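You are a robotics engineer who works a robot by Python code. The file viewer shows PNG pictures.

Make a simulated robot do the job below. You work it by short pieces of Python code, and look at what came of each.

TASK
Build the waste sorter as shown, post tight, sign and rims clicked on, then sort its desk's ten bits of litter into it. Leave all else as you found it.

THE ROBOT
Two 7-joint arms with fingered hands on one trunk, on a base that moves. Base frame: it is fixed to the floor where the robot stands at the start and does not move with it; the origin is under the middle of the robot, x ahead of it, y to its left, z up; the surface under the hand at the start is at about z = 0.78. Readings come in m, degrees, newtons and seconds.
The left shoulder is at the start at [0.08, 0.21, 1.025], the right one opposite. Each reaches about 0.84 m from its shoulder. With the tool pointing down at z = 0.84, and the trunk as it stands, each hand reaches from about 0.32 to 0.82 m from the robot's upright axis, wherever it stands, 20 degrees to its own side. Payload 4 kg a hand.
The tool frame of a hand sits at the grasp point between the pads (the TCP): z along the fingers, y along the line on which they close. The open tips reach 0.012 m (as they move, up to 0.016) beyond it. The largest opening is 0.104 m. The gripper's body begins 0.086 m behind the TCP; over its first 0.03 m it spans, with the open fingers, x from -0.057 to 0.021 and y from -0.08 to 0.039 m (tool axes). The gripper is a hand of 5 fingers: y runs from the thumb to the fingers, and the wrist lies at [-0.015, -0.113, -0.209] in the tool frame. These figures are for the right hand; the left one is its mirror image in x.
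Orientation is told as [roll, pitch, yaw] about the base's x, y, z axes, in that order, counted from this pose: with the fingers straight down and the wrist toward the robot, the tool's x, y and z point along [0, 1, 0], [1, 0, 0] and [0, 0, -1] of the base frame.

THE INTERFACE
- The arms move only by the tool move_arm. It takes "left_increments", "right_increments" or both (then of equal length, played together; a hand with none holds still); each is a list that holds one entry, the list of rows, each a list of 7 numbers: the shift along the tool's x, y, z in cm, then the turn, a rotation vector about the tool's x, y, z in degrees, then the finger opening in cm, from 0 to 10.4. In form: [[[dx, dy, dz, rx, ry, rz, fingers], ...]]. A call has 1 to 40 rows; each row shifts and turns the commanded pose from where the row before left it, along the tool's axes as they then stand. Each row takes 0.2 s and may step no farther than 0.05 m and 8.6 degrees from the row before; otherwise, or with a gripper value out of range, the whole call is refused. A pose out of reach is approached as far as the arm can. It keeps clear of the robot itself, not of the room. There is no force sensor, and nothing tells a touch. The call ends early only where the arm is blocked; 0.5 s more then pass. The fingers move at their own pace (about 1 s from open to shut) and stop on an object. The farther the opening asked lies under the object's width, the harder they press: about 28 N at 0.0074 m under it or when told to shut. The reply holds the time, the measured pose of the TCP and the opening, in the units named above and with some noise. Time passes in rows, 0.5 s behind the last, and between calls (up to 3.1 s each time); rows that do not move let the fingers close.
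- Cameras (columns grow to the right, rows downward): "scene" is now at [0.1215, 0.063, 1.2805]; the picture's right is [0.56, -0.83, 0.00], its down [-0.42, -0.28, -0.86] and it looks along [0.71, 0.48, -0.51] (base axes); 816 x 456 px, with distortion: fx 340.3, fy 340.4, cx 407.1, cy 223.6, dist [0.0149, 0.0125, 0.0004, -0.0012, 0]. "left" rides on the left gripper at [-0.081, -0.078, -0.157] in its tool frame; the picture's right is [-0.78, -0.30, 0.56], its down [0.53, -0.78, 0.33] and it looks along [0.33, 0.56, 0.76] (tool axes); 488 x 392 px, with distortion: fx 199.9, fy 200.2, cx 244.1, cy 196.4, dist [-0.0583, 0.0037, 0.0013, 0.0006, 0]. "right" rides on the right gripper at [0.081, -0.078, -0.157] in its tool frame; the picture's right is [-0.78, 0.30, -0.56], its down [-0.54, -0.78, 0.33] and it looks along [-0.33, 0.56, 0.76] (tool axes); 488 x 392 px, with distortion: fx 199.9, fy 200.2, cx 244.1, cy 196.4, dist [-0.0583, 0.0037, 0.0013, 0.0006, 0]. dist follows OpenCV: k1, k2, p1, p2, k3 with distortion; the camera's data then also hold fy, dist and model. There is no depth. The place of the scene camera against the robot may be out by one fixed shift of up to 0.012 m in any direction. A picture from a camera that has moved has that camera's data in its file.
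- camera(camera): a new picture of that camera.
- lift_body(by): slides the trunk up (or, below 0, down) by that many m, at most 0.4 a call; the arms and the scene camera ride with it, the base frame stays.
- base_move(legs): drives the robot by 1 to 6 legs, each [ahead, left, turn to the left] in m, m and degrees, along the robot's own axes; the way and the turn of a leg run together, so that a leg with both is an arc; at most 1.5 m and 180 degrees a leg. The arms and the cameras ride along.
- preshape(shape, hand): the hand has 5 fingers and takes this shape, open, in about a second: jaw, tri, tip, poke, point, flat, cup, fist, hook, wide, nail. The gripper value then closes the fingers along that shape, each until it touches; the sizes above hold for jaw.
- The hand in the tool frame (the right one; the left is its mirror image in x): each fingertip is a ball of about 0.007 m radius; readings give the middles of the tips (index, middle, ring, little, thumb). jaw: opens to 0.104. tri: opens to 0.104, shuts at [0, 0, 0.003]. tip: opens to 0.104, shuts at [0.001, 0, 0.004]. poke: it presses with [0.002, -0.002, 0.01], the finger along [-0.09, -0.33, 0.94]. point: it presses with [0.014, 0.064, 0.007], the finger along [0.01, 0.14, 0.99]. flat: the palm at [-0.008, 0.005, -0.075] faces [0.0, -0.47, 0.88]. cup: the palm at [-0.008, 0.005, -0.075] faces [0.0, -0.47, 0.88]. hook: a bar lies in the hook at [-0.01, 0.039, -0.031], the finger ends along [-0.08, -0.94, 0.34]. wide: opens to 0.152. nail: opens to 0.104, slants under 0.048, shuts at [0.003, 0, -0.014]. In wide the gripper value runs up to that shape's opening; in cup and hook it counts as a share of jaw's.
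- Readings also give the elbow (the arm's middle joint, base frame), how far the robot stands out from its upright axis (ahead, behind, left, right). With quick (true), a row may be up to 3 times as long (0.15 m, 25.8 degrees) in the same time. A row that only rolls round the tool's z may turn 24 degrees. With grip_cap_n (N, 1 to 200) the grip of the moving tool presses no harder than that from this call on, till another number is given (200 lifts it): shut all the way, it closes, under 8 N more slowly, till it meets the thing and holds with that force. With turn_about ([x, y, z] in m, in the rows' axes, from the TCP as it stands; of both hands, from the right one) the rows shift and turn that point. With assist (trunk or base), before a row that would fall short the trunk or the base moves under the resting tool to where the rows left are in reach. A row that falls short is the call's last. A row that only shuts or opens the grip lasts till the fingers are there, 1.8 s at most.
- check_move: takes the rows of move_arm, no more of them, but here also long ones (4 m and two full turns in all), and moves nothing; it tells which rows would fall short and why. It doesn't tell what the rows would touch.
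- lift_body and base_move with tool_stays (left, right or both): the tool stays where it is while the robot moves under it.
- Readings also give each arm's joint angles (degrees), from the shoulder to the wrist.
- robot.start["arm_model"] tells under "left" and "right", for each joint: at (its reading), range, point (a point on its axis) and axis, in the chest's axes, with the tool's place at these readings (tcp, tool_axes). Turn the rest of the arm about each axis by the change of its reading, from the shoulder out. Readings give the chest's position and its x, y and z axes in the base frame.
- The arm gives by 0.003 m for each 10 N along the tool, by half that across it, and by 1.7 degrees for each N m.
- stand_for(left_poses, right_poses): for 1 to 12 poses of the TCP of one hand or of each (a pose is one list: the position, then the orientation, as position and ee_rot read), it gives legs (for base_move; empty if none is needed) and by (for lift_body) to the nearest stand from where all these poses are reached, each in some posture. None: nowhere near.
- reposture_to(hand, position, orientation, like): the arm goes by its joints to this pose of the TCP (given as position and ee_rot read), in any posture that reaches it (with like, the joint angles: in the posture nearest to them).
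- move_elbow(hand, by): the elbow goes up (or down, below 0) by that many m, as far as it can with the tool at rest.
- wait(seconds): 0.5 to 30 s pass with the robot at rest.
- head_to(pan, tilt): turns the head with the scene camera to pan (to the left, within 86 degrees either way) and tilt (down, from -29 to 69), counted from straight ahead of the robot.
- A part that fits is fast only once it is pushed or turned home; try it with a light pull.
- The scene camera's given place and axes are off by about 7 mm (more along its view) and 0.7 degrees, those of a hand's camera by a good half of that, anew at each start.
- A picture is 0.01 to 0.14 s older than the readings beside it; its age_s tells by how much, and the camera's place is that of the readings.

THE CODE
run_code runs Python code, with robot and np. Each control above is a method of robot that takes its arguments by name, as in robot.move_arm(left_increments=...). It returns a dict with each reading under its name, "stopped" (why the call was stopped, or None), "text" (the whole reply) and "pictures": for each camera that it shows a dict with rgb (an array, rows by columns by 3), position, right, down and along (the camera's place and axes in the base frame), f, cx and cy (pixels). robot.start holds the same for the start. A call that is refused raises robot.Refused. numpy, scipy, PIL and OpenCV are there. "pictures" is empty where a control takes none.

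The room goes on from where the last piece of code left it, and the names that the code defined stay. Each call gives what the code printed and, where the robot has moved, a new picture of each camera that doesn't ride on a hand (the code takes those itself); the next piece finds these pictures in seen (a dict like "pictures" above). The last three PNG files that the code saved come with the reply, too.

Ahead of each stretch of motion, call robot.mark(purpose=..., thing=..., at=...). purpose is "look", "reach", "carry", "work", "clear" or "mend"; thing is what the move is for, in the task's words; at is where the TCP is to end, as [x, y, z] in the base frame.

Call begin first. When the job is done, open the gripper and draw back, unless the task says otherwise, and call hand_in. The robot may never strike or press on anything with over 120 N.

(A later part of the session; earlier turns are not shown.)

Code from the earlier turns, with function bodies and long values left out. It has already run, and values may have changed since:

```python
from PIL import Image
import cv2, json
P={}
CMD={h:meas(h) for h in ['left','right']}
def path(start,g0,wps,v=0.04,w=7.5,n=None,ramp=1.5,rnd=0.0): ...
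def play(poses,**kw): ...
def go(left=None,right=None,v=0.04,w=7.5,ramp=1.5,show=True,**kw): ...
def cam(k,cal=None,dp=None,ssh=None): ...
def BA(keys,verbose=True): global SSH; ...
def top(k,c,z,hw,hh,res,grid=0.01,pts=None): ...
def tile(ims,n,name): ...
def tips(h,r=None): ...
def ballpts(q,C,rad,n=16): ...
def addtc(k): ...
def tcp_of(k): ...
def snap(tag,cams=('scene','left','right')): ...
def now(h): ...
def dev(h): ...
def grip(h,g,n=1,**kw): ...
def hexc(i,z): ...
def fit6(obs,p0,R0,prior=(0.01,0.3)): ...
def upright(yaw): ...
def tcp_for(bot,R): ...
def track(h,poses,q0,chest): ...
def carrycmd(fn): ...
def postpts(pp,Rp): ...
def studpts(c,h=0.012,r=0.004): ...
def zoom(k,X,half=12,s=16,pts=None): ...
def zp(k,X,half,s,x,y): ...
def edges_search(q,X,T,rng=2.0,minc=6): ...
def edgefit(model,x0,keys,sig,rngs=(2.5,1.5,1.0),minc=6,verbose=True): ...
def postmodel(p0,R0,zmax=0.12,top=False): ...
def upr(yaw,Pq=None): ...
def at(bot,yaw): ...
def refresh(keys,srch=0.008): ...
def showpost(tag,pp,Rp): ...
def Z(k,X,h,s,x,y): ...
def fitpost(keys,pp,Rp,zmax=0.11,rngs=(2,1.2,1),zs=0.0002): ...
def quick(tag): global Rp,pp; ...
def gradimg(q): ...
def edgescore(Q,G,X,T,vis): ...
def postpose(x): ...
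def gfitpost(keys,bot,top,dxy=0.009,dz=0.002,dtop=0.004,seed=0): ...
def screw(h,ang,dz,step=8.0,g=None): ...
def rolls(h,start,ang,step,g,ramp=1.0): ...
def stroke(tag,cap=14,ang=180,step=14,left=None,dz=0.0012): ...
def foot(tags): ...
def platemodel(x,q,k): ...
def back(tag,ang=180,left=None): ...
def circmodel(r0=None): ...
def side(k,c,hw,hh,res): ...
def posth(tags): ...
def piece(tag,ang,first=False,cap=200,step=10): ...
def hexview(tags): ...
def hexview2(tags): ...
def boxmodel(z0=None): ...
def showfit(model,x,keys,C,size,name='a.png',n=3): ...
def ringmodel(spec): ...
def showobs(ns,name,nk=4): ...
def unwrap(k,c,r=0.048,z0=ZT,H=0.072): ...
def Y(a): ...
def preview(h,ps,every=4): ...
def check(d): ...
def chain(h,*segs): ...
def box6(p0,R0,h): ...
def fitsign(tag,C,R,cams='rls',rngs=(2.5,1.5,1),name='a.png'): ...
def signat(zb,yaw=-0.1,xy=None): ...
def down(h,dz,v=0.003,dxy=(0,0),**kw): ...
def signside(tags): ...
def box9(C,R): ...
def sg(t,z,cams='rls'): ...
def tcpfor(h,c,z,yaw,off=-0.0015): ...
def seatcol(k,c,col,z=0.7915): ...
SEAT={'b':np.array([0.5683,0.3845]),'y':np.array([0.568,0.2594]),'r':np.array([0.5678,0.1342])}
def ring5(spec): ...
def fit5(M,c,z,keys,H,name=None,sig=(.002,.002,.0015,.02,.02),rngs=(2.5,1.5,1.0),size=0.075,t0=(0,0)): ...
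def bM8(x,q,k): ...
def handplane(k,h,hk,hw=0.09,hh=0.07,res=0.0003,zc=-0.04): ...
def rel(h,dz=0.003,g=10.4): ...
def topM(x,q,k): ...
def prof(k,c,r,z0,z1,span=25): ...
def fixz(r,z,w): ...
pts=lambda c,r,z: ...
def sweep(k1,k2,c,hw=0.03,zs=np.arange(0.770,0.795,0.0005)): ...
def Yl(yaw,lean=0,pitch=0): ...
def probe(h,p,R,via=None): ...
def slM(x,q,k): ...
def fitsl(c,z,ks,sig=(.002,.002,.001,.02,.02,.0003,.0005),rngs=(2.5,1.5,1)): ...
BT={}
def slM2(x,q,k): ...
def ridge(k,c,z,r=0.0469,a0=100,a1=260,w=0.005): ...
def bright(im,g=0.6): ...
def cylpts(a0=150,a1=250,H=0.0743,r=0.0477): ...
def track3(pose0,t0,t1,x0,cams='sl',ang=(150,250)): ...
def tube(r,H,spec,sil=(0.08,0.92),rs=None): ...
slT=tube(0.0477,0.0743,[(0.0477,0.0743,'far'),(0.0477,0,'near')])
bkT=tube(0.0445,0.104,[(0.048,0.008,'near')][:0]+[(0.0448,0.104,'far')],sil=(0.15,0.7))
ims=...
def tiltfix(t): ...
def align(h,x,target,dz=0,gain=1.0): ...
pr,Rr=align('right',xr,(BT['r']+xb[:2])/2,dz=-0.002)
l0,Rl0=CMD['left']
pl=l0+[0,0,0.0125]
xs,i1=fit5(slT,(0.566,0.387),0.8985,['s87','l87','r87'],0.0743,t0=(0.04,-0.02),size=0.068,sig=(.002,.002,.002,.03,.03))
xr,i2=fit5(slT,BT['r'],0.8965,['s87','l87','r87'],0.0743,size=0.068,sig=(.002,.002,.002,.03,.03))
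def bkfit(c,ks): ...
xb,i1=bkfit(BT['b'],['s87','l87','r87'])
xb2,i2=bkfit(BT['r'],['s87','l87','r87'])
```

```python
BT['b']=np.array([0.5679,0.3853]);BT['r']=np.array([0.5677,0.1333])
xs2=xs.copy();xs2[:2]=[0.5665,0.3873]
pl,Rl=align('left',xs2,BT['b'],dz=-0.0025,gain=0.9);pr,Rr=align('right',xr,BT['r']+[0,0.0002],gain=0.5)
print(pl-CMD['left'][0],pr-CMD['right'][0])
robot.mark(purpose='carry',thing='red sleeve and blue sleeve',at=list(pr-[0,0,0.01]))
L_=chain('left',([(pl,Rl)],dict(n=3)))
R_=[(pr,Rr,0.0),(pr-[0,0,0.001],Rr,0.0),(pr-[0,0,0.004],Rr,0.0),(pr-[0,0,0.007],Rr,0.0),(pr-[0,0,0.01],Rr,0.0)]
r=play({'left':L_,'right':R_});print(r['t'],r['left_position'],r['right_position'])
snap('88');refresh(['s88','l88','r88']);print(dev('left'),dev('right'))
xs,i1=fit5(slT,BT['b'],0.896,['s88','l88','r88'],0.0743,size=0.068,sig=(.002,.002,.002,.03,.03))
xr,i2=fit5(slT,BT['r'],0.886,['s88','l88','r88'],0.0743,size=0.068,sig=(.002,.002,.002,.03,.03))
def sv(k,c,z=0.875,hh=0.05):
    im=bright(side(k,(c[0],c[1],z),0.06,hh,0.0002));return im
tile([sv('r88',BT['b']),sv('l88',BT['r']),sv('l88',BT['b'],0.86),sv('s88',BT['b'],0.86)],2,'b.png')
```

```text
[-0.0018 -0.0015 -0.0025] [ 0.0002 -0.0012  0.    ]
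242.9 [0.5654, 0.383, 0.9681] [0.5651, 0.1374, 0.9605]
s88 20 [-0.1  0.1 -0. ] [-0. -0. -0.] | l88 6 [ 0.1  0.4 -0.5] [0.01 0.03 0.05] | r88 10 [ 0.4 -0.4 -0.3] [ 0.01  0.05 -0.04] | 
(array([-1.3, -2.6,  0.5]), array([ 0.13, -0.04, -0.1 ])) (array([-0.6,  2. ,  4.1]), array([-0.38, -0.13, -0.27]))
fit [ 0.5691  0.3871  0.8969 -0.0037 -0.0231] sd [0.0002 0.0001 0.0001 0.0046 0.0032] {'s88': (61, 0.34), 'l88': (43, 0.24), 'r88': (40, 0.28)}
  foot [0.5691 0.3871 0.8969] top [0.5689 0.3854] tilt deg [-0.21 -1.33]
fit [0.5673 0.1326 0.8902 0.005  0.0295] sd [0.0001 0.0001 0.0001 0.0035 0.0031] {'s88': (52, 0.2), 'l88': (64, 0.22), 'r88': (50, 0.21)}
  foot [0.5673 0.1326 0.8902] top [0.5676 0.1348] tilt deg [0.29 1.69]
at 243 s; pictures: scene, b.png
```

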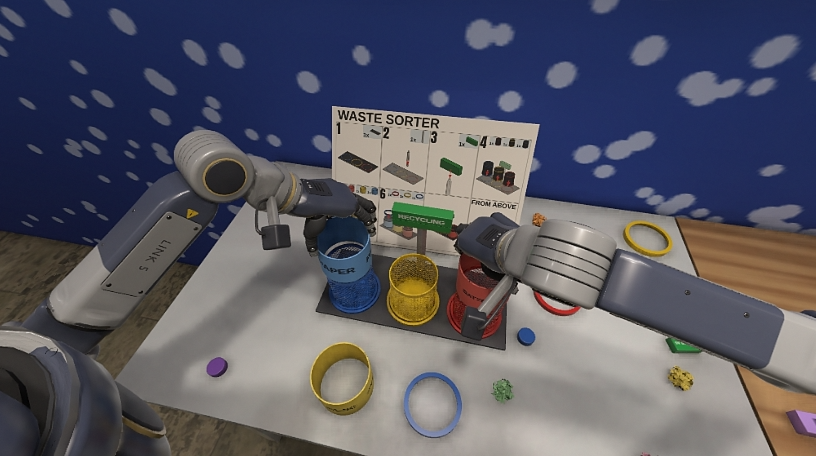

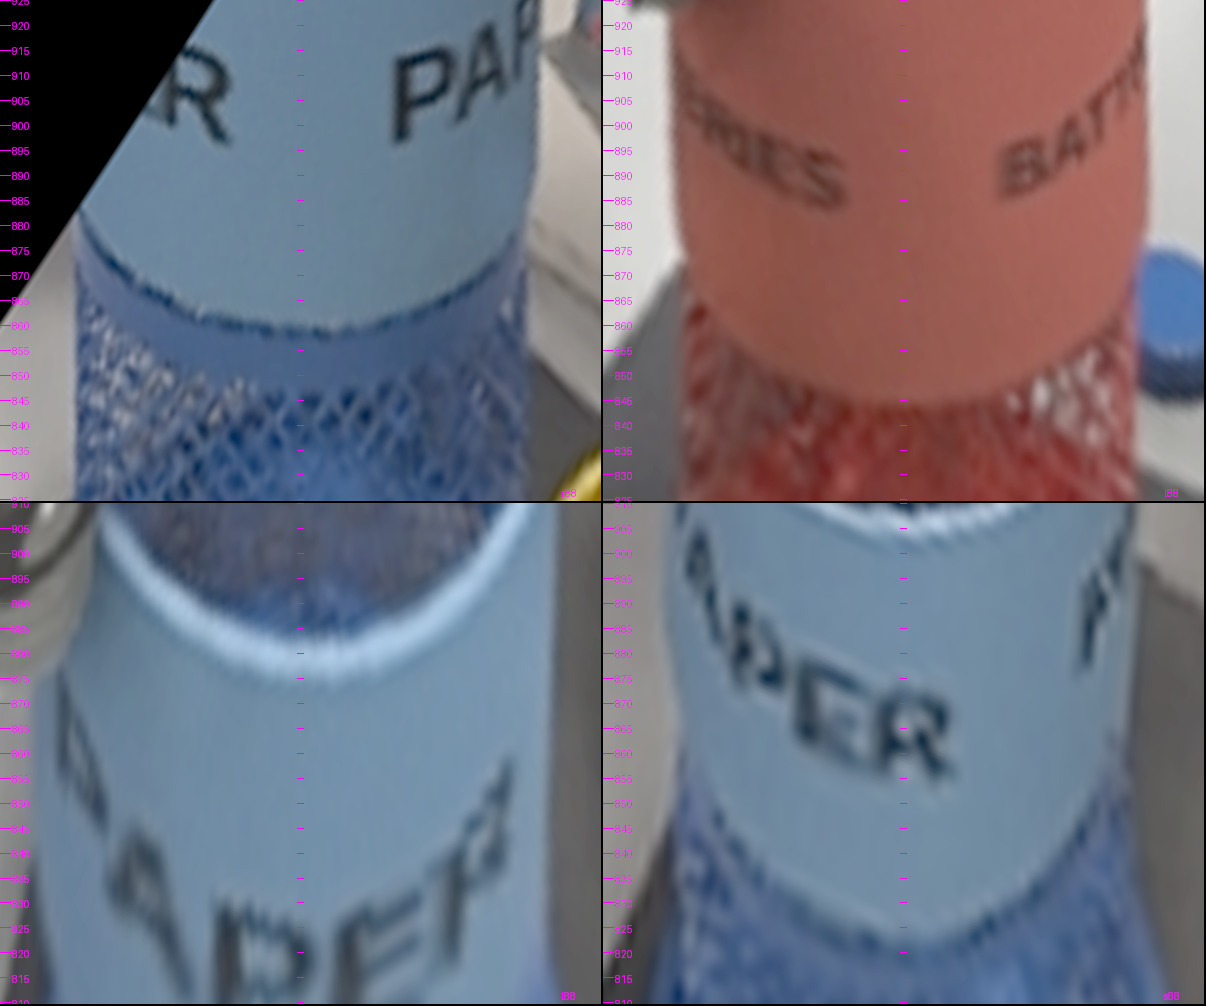

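```python
def TR(t): return cv2.Rodrigues(np.array([-t[1],t[0],0.]))[0]
def footcmd(ref,f,t):
    (p,R),x=ref;Rf=TR(t)@TR(x[3:5]).T
    return np.array(f)+Rf@(p-np.array(x[:3])),Rf@R
def U(az): return np.array([np.cos(np.radians(az)),np.sin(np.radians(az))])
rad=np.radians
refL=((CMD['left'][0].copy(),CMD['left'][1].copy()),np.array([0.5688,0.3868,0.8969,-0.002,-0.015]))
refR=((CMD['right'][0].copy(),CMD['right'][1].copy()),np.array([0.5677,0.1342,0.887,0.002,0.014]))
u=U(-48);c=BT['b']
Ls=[(np.r_[c+0.0005*u,0.8975],rad(2)*u),(np.r_[c+0.0015*u,0.8965],rad(4)*u),(np.r_[c+0.0015*u,0.8935],rad(4.5)*u),(np.r_[c-0.0005*u,0.8928],rad(4.5)*u),(np.r_[c-0.002*u,0.8915],rad(4.5)*u),(np.r_[c-0.002*u,0.888],rad(4)*u),(np.r_[c-0.0015*u,0.885],rad(2.5)*u),(np.r_[c-0.001*u,0.882],rad(1)*u)]
u=U(72);c=np.array([0.5677,0.1342])
Rs=[(np.r_[c,0.889],rad(2)*u),(np.r_[c,0.8912],rad(3.5)*u),(np.r_[c-0.0015*u,0.8912],rad(3.5)*u),(np.r_[c-0.003*u,0.8912],rad(3.5)*u),(np.r_[c-0.003*u,0.8905],rad(3.5)*u),(np.r_[c-0.003*u,0.8875],rad(3.2)*u),(np.r_[c-0.0025*u,0.885],rad(2)*u),(np.r_[c-0.002*u,0.882],rad(0.8)*u)]
L_=[footcmd(refL,f,t)+(0.0,) for f,t in Ls];R_=[footcmd(refR,f,t)+(0.0,) for f,t in Rs]
if check({'left':L_,'right':R_}):
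    robot.mark(purpose='mend',thing='red sleeve and blue sleeve',at=list(R_[-1][0]))
    r=play({'left':L_,'right':R_});print(r['t'],r['left_position'],r['right_position'])
    snap('89');refresh(['s89','l89','r89']);print(dev('left'),dev('right'))
    xs,i1=fit5(slT,BT['b'],0.883,['s89','l89','r89'],0.0743,size=0.068,sig=(.002,.002,.003,.03,.03),rngs=(3,2,1.5,1))
    xr,i2=fit5(slT,BT['r'],0.883,['s89','l89','r89'],0.0743,size=0.068,sig=(.002,.002,.003,.03,.03),rngs=(3,2,1.5,1))
    tile([sv('r89',BT['b'],0.86,0.06),sv('l89',BT['r'],0.86,0.06)],2,'b.png');tile(i1+i2,3,'a.png')
```

```text
8 every row is in reach
245.0 [0.565, 0.3791, 0.9574] [0.564, 0.133, 0.9523]
s89 20 [-0.1  0.1 -0. ] [-0.  0. -0.] | l89 6 [ 0.7 -0.6 -0. ] [-0.04 -0.01 -0.  ] | r89 9 [-0.   1.1  0.3] [ 0.04 -0.    0.1 ] | 
(array([-1.6, -2.7,  4.8]), array([ 0.52, -0.04,  0.08])) (array([ 0.1, -2.3,  1.3]), array([-0.17,  0.15, -0.32]))
fit [ 0.565   0.3862  0.8874  0.0905 -0.0092] sd [0.0001 0.0001 0.0001 0.0043 0.0029] {'s89': (60, 0.24), 'l89': (49, 0.24), 'r89': (36, 0.15)}
  foot [0.565  0.3862 0.8874] top [0.5718 0.3855] tilt deg [ 5.19 -0.53]
fit [ 0.5662  0.1322  0.8805 -0.0063 -0.0171] sd [0.0002 0.0001 0.0001 0.0042 0.0031] {'s89': (43, 0.38), 'l89': (59, 0.33), 'r89': (54, 0.28)}
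  foot [0.5662 0.1322 0.8805] top [0.5658 0.1309] tilt deg [-0.36 -0.98]
at 245 s; pictures: scene, b.png, a.png
```

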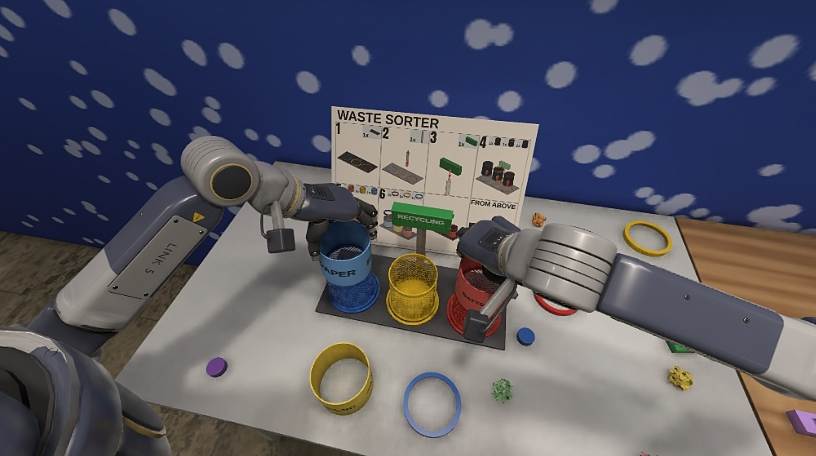

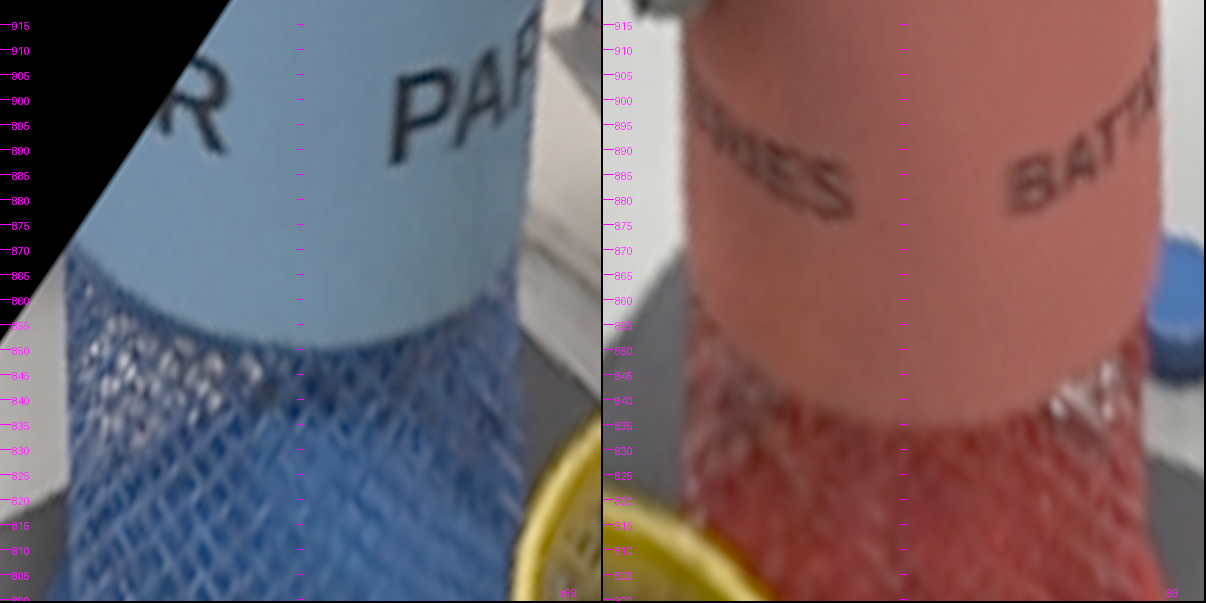

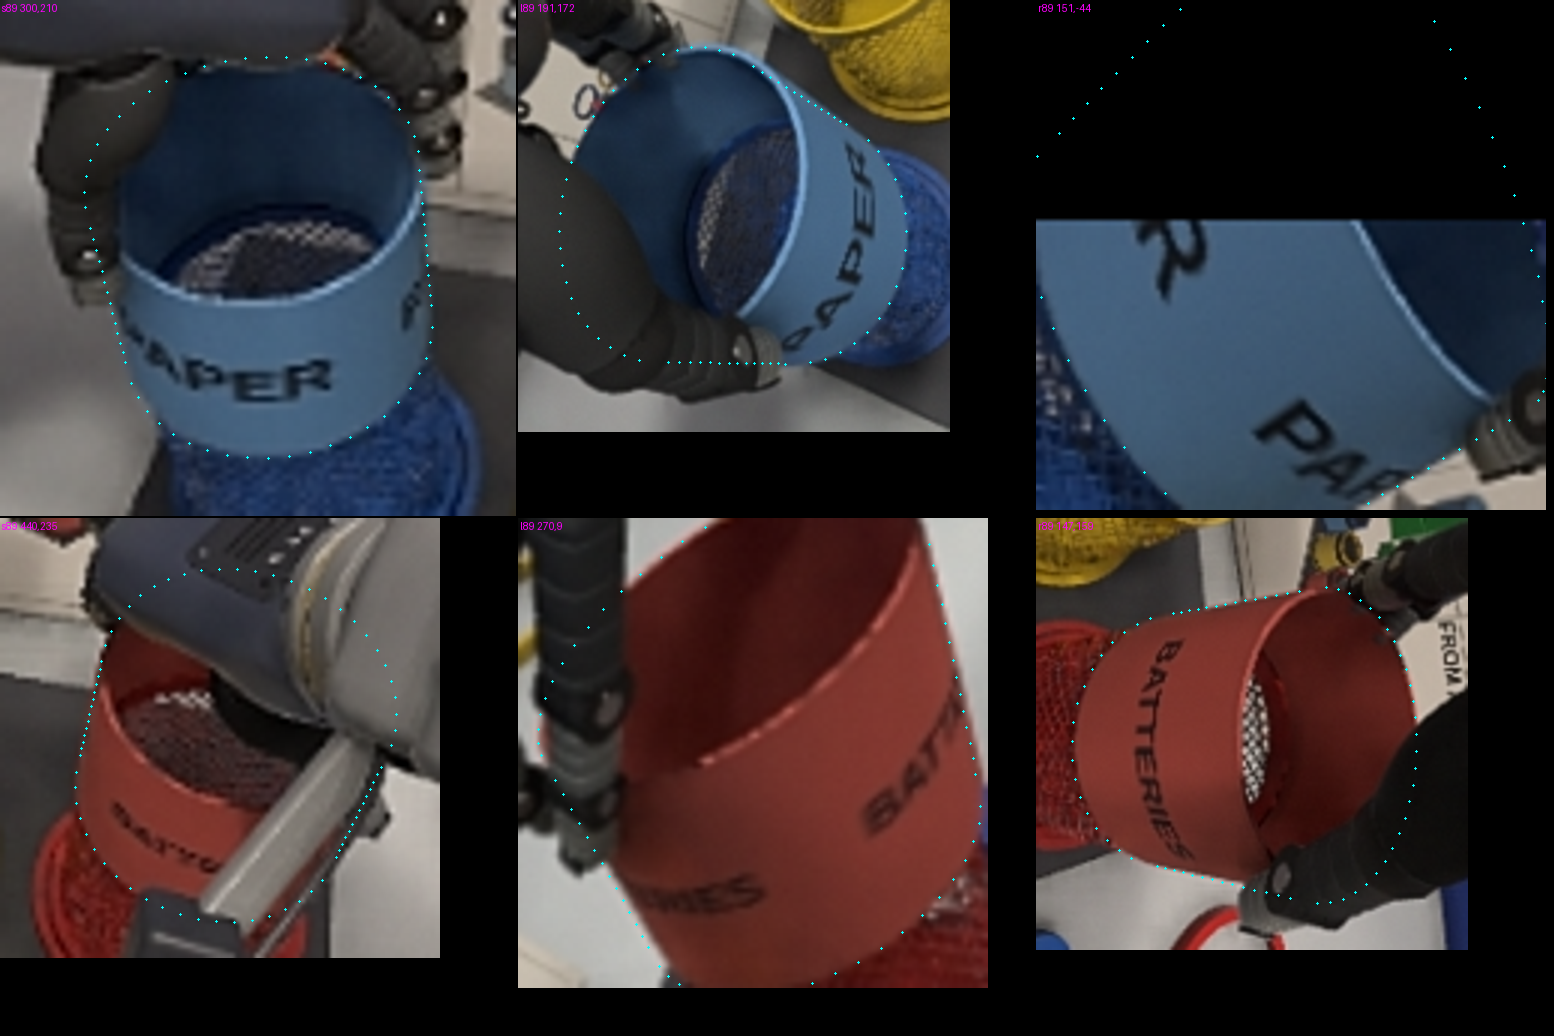

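```python
l0,Rl0=CMD['left'];u=U(180)
Ll=[(l0+[0,0,0.0035],Rl0),(l0+[0,0,0.0067],Rl0),(l0+np.r_[0.002*u,0.0069],Rl0),(l0+np.r_[0.0042*u,0.0069],Rl0),(l0+np.r_[0.0045*u,0.0065],Rl0),(l0+np.r_[0.0045*u,0.004],Rl0),(l0+np.r_[0.0045*u,0.001],Rl0)]
Rf=TR(rad(2)*u);pv=np.array([0.563,0.386,0.885]);pe=l0+np.r_[0.0045*u,-0.002]
Ll+=[(pv+Rf@(pe-pv)+[0.001,0,0],Rf@Rl0)]
L_=[(p,R,0.0) for p,R in Ll]
pr,Rr=align('right',xr,[0.5673,0.1330],gain=0.8)
R_=path(CMD['right'],0.0,[(pr-[0,0,0.008],Rr),(pr-[0,0,0.074],Rr)],n=8,ramp=2)
if check({'left':L_,'right':R_}):
    robot.mark(purpose='mend',thing='blue sleeve (left); red sleeve slides down (right)',at=list(L_[-1][0]))
    r=play({'left':L_,'right':R_});print(r['t'],r['left_position'],r['right_position'])
    snap('90');refresh(['s90','l90','r90']);print(dev('left'),dev('right'))
    xs,i1=fit5(slT,(0.565,0.386),0.884,['s90','l90','r90'],0.0743,size=0.068,sig=(.002,.002,.003,.03,.03),rngs=(3,2,1.5,1),t0=(0.03,0))
    xr,i2=fit5(slT,BT['r'],0.8065,['s90','l90','r90'],0.0743,size=0.068,sig=(.002,.002,.003,.03,.03),rngs=(3,2,1.5,1))
    tile([sv('r90',BT['b'],0.86,0.06),sv('l90',BT['r'],0.83,0.08)],2,'b.png');tile(i1+i2,3,'a.png')
```

```text
8 every row is in reach
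247.1 [0.5583, 0.3818, 0.9561] [0.5639, 0.1343, 0.8796]
s90 22 [-0.1  0.1 -0. ] [-0. -0. -0.] | l90 5 [-0.1  0.6 -0. ] [0.02 0.01 0.04] | r90 7 [0.4 0.4 0.1] [0.   0.01 0.01] | 
(array([ 0.3, -4.3,  5.8]), array([ 0.53, -0.02,  0.05])) (array([-2.7, -1.3,  2.4]), array([ 0.27,  0.08, -0.41]))
fit [ 0.5643  0.3881  0.8877  0.02   -0.023 ] sd [0.0002 0.0001 0.0001 0.0059 0.0031] {'s90': (64, 0.27), 'l90': (42, 0.25), 'r90': (17, 0.5)}
  foot [0.5643 0.3881 0.8877] top [0.5658 0.3864] tilt deg [ 1.14 -1.32]
fit [0.5666 0.1325 0.8069 0.0351 0.005 ] sd [0.0002 0.0002 0.0002 0.0048 0.0039] {'s90': (55, 0.34), 'l90': (63, 0.35), 'r90': (54, 0.23)}
  foot [0.5666 0.1325 0.8069] top [0.5692 0.1329] tilt deg [2.01 0.29]
at 247 s; pictures: scene, b.png, a.png
```

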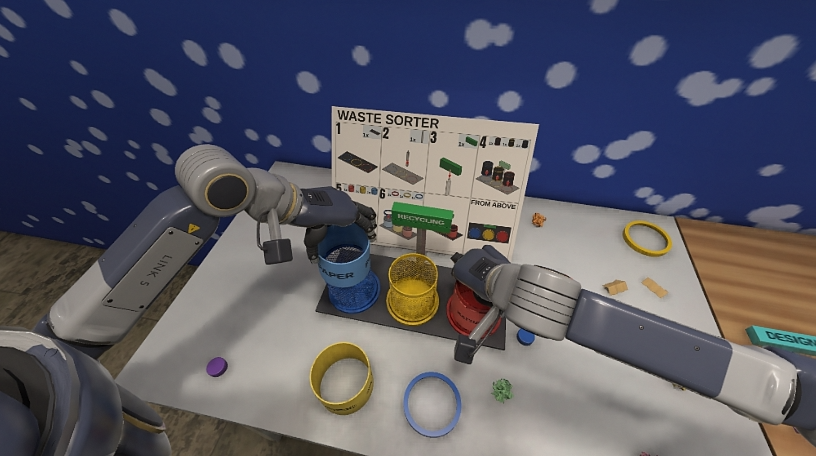

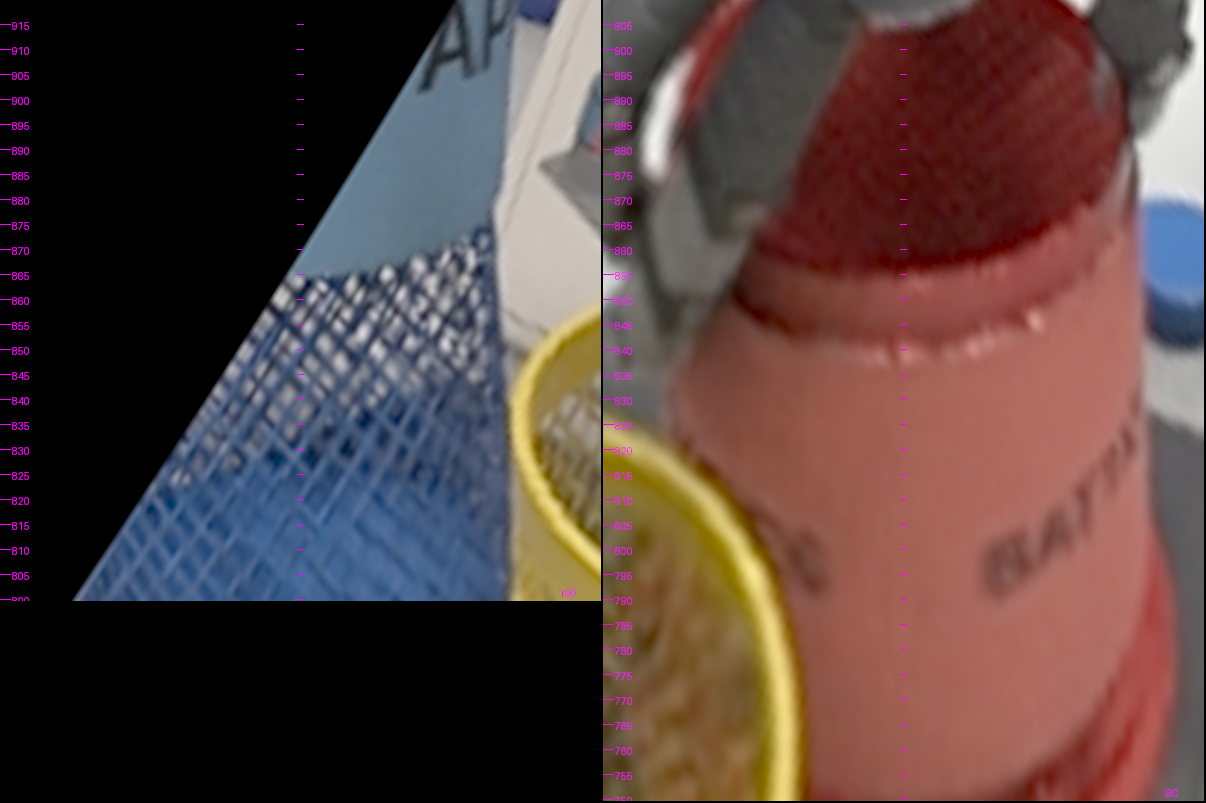

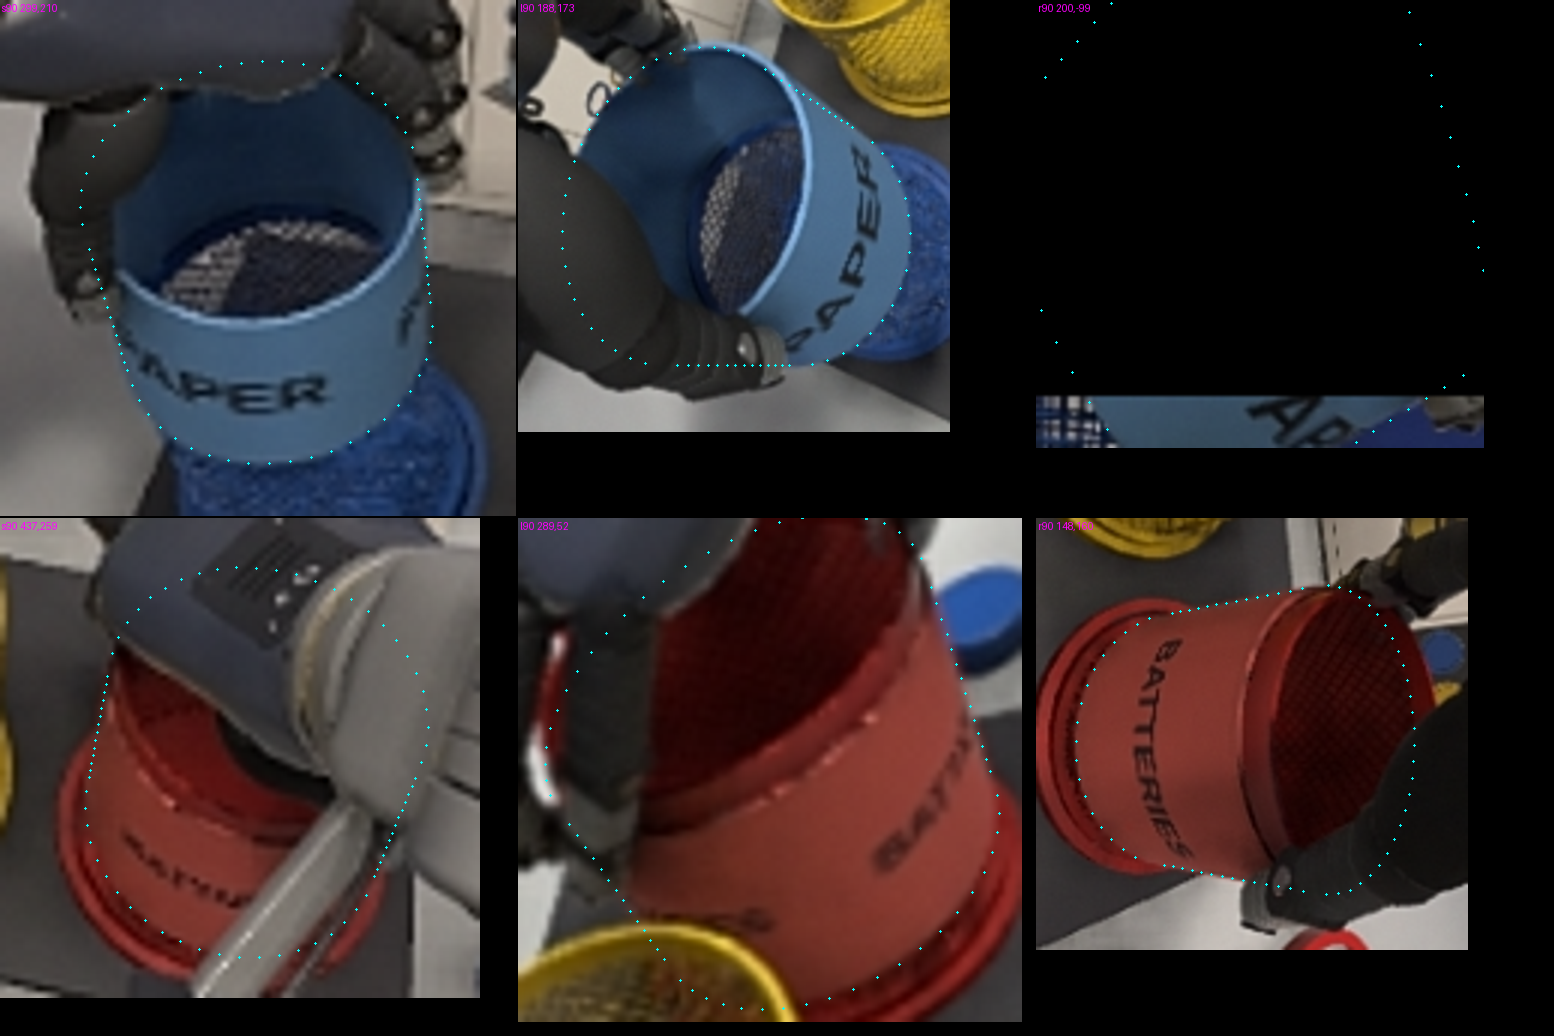

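```python
l0,Rl0=CMD['left'];r0,Rr0=CMD['right']
robot.mark(purpose='clear',thing='red sleeve',at=list(r0+[0,0,0.09]))
r=play({'right':[(r0+[0.001,0,-0.002],Rr0,0.0),(r0+[0.001,0,-0.002],Rr0,10.4)]})
robot.mark(purpose='mend',thing='blue sleeve',at=list(l0+[0.003,0,0.0105]))
go(left=[(l0+[0.001,0,0.007],None),(l0+[0.003,0,0.0105],None)],right=[(r0+[0.001,0,0.04],None),(r0+[-0.01,0.0,0.095],None)],v=0.025)
snap('91');refresh(['s91','l91','r91']);print(dev('left'),dev('right'))
tile([sv('r91',BT['b'],0.885,0.08),sv('l91',BT['r'],0.83,0.08)],2,'b.png');tile([P['l91']['rgb'],P['r91']['rgb']],2,'a.png')
```

```text
t 254.2 stopped None rows 6 chest [0.1295, 0.1821, 1.2073]
  left [0.5621, 0.3821, 0.9625] [3.0, -2.3, -48.0] open 0.0866 err mm [-0.5 -2.4  1. ] deg [ 0.1 -0.   0. ] q [  72.   54.  -75.  115. -111.   78.  163.] elb [0.2622, 0.6254, 1.025]
  right [0.5547, 0.1367, 0.9745] [-20.6, 1.1, 49.7] open 0.1022 err mm [-1.8  0.6  1.9] deg [-0.   0.3 -0.3] q [ 34.  70. -86. 121.  40. -82.  26.] elb [0.4301, -0.2024, 1.1054]
  * left joints allow a turn about the tool's z of [260.0, -30.0]
  * right joints allow a turn about the tool's z of [50.0, -210.0]
s91 20 [-0.1  0.1 -0. ] [-0.    0.   -0.01] | l91 6 [-0.3  0.4 -0.1] [-0.02 -0.01  0.02] | r91 11 [ 0.5 -0.3  0.3] [ 0.04 -0.   -0.  ] | 
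(array([-0.3, -2. ,  0.1]), array([0.15, 0.01, 0.05])) (array([-1.3,  0.3,  1.1]), array([-0.03,  0.27, -0.24]))
at 254 s; pictures: scene, b.png, a.png
```

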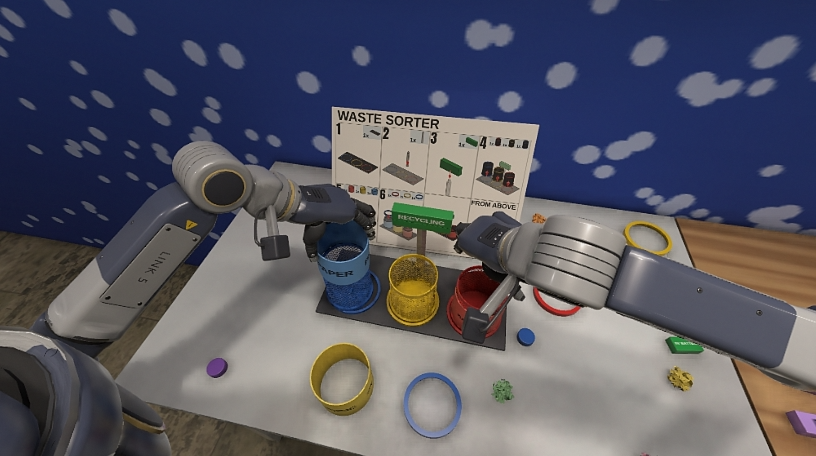

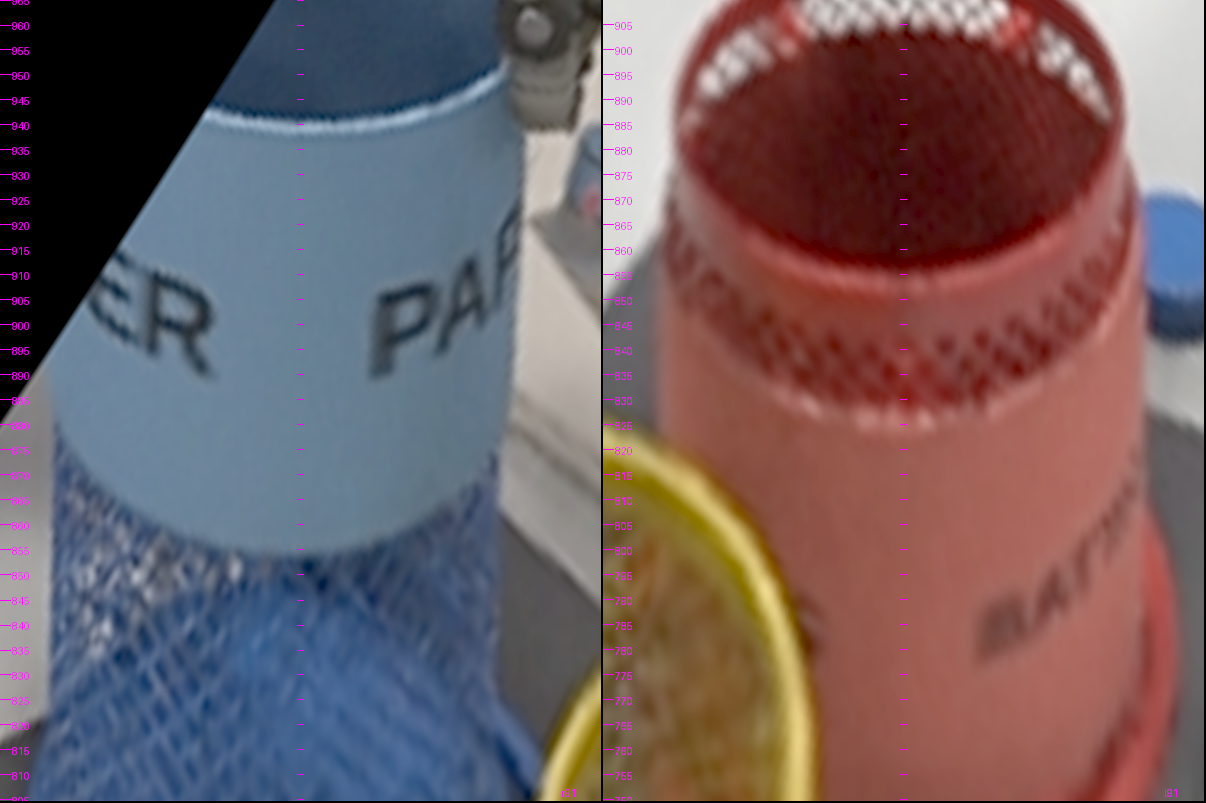

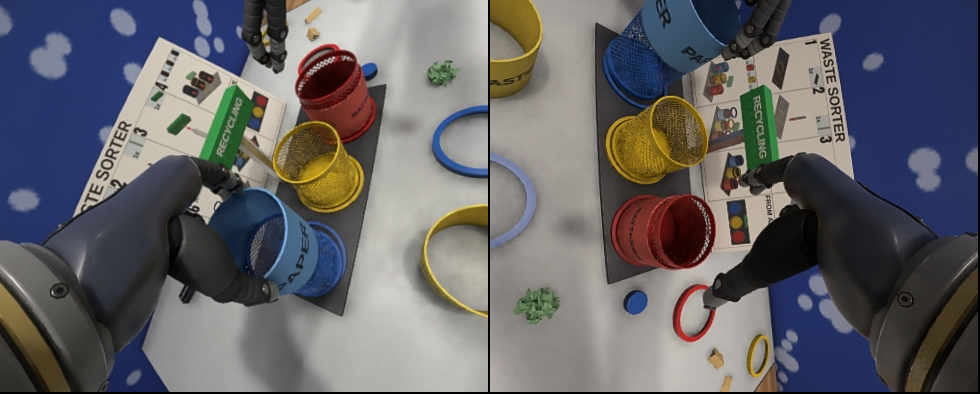

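```python
tile([bright(zoom(k,np.array([0.566,0.388,0.84]),h,s),0.7) for k,h,s in [('s91',52,7),('l91',72,5)]],2,'a.png')
Image.fromarray(bright(side('r91',(0.566,0.388,0.84),0.085,0.11,0.0002),0.7)).save('b.png')
```

```text
at 254 s; pictures: a.png, b.png
```

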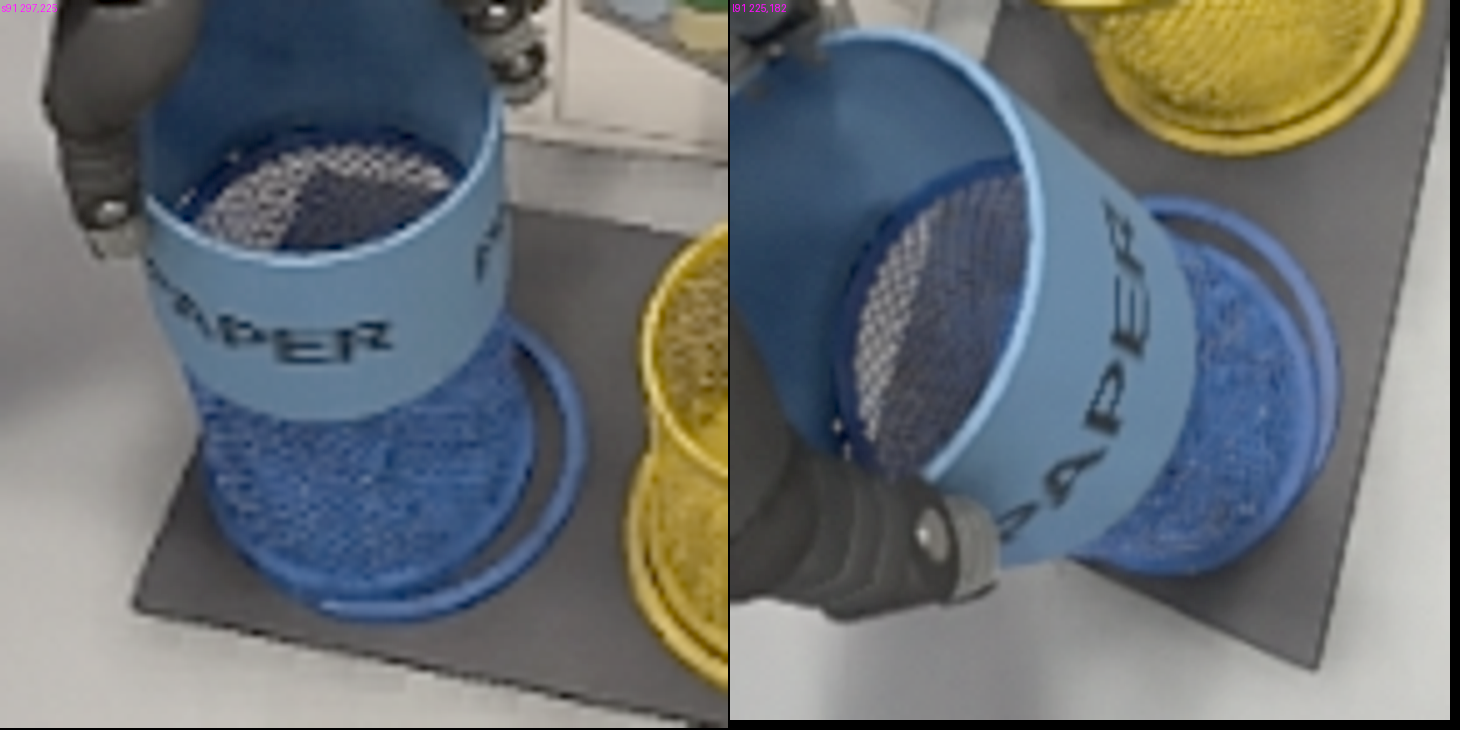

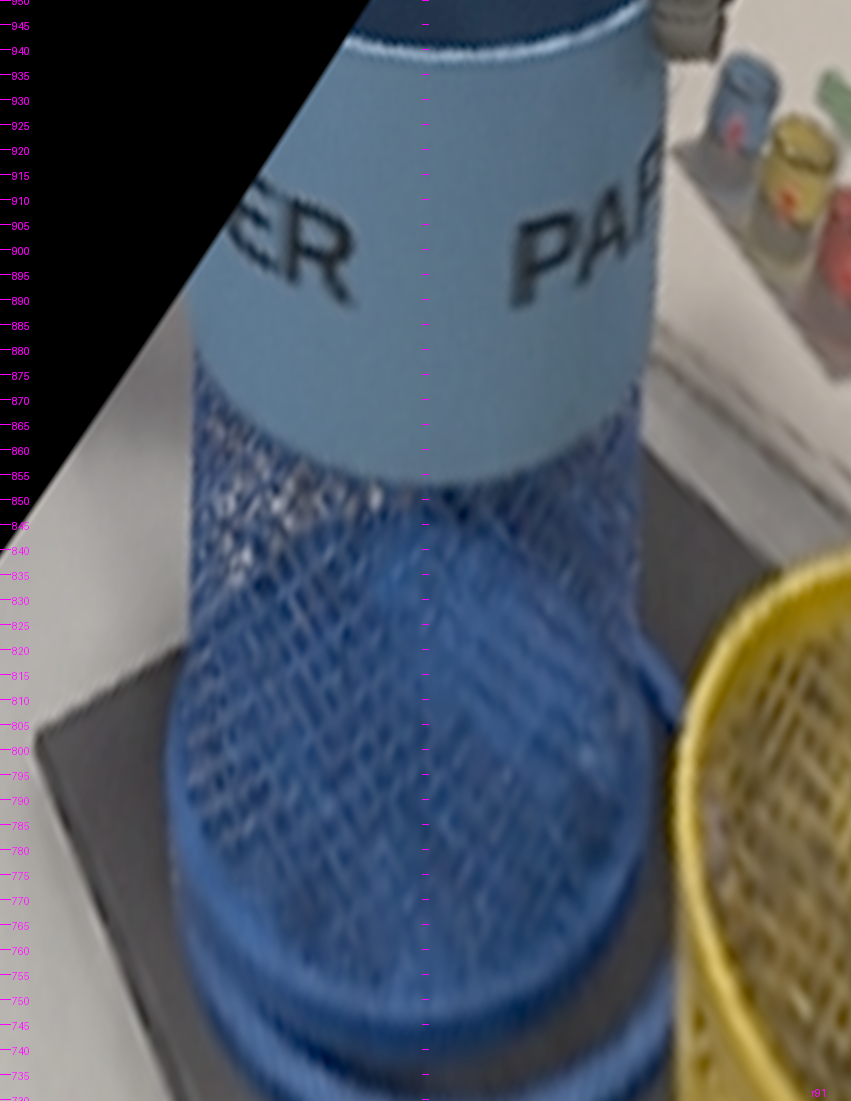

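```python
slN=tube(0.0477,0.0743,[(0.0477,0,'near'),(0.046,0.0743,'near')])
bkN=tube(0.0445,0.104,[(0.048,0,'near'),(0.0432,0.094,'far')],sil=(0.3,0.75))
def M_(M,ex):
    def m(x,q,k):
        X,T,V=M(x,q,k);a=np.degrees(np.arctan2(X[:,1]-x[1],X[:,0]-x[0]))%360;return X,T,V&ex(k,a,X[:,2]-x[2])
    return m
slB=M_(slN,lambda k,a,z:(k[0]=='r')|(a>150)|(a<20)|(z<0.02))
bkB=M_(bkN,lambda k,a,z:~((z>0.085)&((k[0]=='r')|((a>70)&(a<335)))))
xs,i1=fit5(slB,(0.565,0.389),0.891,['s91','l91','r91'],0.0743,size=0.068,sig=(.003,.003,.003,.04,.04),rngs=(3,2,1.5,1),t0=(0.03,-0.04))
xb,i2=fit5(bkB,(0.566,0.393),0.796,['s91','l91','r91'],0.104,size=0.08,sig=(.003,.003,.003,.04,.04),rngs=(3,2,1.5,1),t0=(0,-0.04))
tile(i1+i2,3,'a.png')
for t,x0 in [('87',(0.5667,0.3872,0.8986,0.049,-0.008)),('88',(0.569,0.387,0.897,0,-0.02)),('89',(0.565,0.3862,0.8874,0.07,-0.03)),('90',(0.564,0.388,0.888,0.04,-0.05))]:
    x=edgefit(slB,x0,[c+t for c in 'slr'],(.003,.003,.003,.04,.04),rngs=(3,2,1.5,1),verbose=False);print(t,x[:3].round(4),np.degrees(x[3:]).round(2))
```

```text
fit [ 0.5666  0.3908  0.8948  0.0018 -0.0759] sd [0.0001 0.0001 0.0002 0.0015 0.0019] {'s91': (58, 0.13), 'l91': (44, 0.14), 'r91': (44, 0.27)}
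  foot [0.5666 0.3908 0.8948] top [0.5668 0.3852] tilt deg [ 0.1  -4.35]
fit [ 0.5664  0.3947  0.7956 -0.011  -0.0534] sd [0.0002 0.0002 0.0003 0.0029 0.0036] {'s91': (58, 0.26), 'l91': (53, 0.23), 'r91': (40, 0.23)}
  foot [0.5664 0.3947 0.7956] top [0.5653 0.3891] tilt deg [-0.63 -3.06]
87 [0.5664 0.3874 0.8993] [ 3.41 -0.92]
88 [0.5691 0.3875 0.8971] [-0.02 -2.02]
89 [0.5651 0.3865 0.8891] [ 3.76 -2.59]
90 [0.5637 0.3885 0.8893] [ 1.41 -3.96]
at 254 s; pictures: a.png
```

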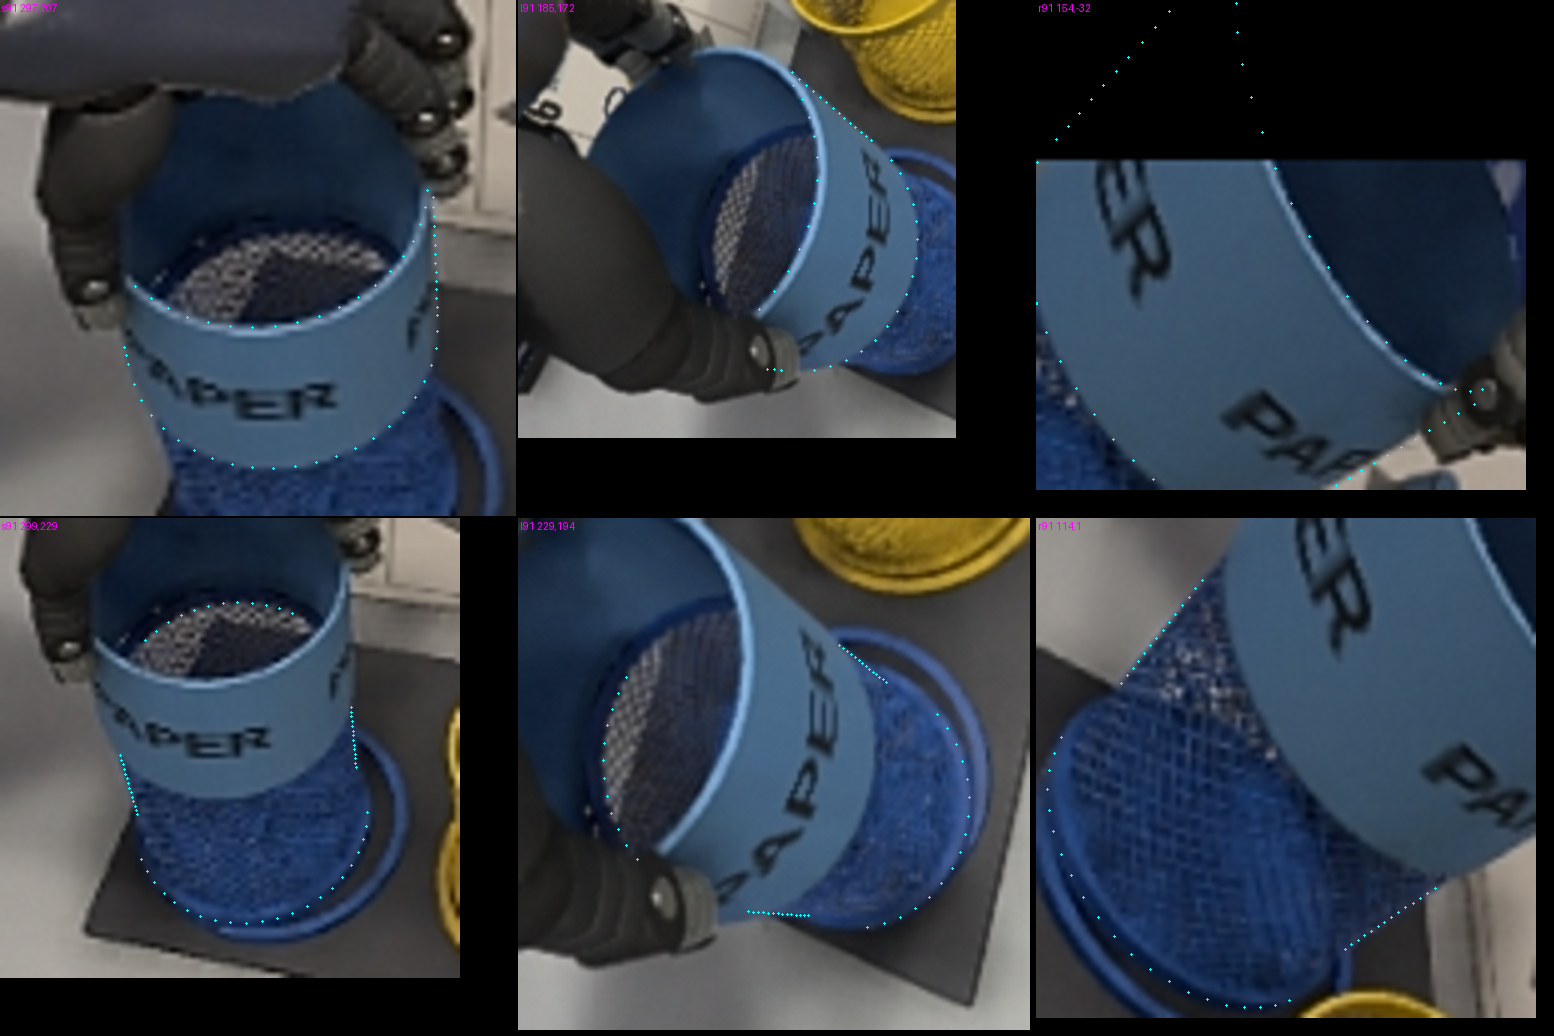

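```python
refL=((CMD['left'][0].copy(),CMD['left'][1].copy()),xb.copy())
pl,Rl=footcmd(refL,np.r_[SEAT['b'],0.7965],rad(np.array([-0.35,0.65])));print(pl-CMD['left'][0])
robot.mark(purpose='mend',thing='blue basket and blue sleeve',at=list(pl))
go(left=[(pl,Rl)],v=0.002,w=1.2,ramp=1)
snap('92');refresh(['s92','l92','r92']);print(dev('left'))
xs,i1=fit5(slB,(0.569,0.386),0.8955,['s92','l92','r92'],0.0743,size=0.068,sig=(.003,.003,.003,.04,.04),rngs=(3,2,1.5,1))
xb,i2=fit5(bkB,SEAT['b'],0.7965,['s92','l92','r92'],0.104,size=0.08,sig=(.003,.003,.003,.04,.04),rngs=(2,1.5,1))
tile(i1+i2,3,'a.png')
Image.fromarray(bright(side('r92',(0.568,0.3845,0.84),0.085,0.11,0.0002),0.7)).save('b.png')
```

```text
[0.0027 0.0006 0.0012]
t 255.5 stopped None rows 5 chest [0.1294, 0.1821, 1.2073]
  left [0.5648, 0.3827, 0.9636] [0.6, -4.6, -47.9] open 0.0866 err mm [-0.5 -2.4  0.9] deg [ 0.5 -0.1  0. ] q [  74.   53.  -74.  113. -108.   77.  160.] elb [0.2571, 0.6239, 1.0177]
  * left joints allow a turn about the tool's z of [260.0, -30.0]
s92 20 [-0.1  0.1 -0. ] [-0.    0.01 -0.01] | l92 7 [0.6 0.2 0. ] [ 0.01 -0.02  0.05] | r92 11 [ 0.3 -0.3  0.5] [ 0.06  0.01 -0.03] | 
(array([-1.6, -1.8, -0.9]), array([ 0.33, -0.1 , -0.01]))
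fit [ 0.568   0.3867  0.8946  0.0158 -0.0053] sd [0.0001 0.0001 0.0001 0.0016 0.0019] {'s92': (56, 0.13), 'l92': (42, 0.13), 'r92': (44, 0.13)}
  foot [0.568  0.3867 0.8946] top [0.5692 0.3863] tilt deg [ 0.9 -0.3]
fit [0.5674 0.3829 0.7934 0.0067 0.0286] sd [0.0002 0.0002 0.0003 0.0039 0.0041] {'s92': (57, 0.24), 'l92': (53, 0.4), 'r92': (34, 0.14)}
  foot [0.5674 0.3829 0.7934] top [0.5681 0.3859] tilt deg [0.38 1.64]
at 256 s; pictures: scene, a.png, b.png
```

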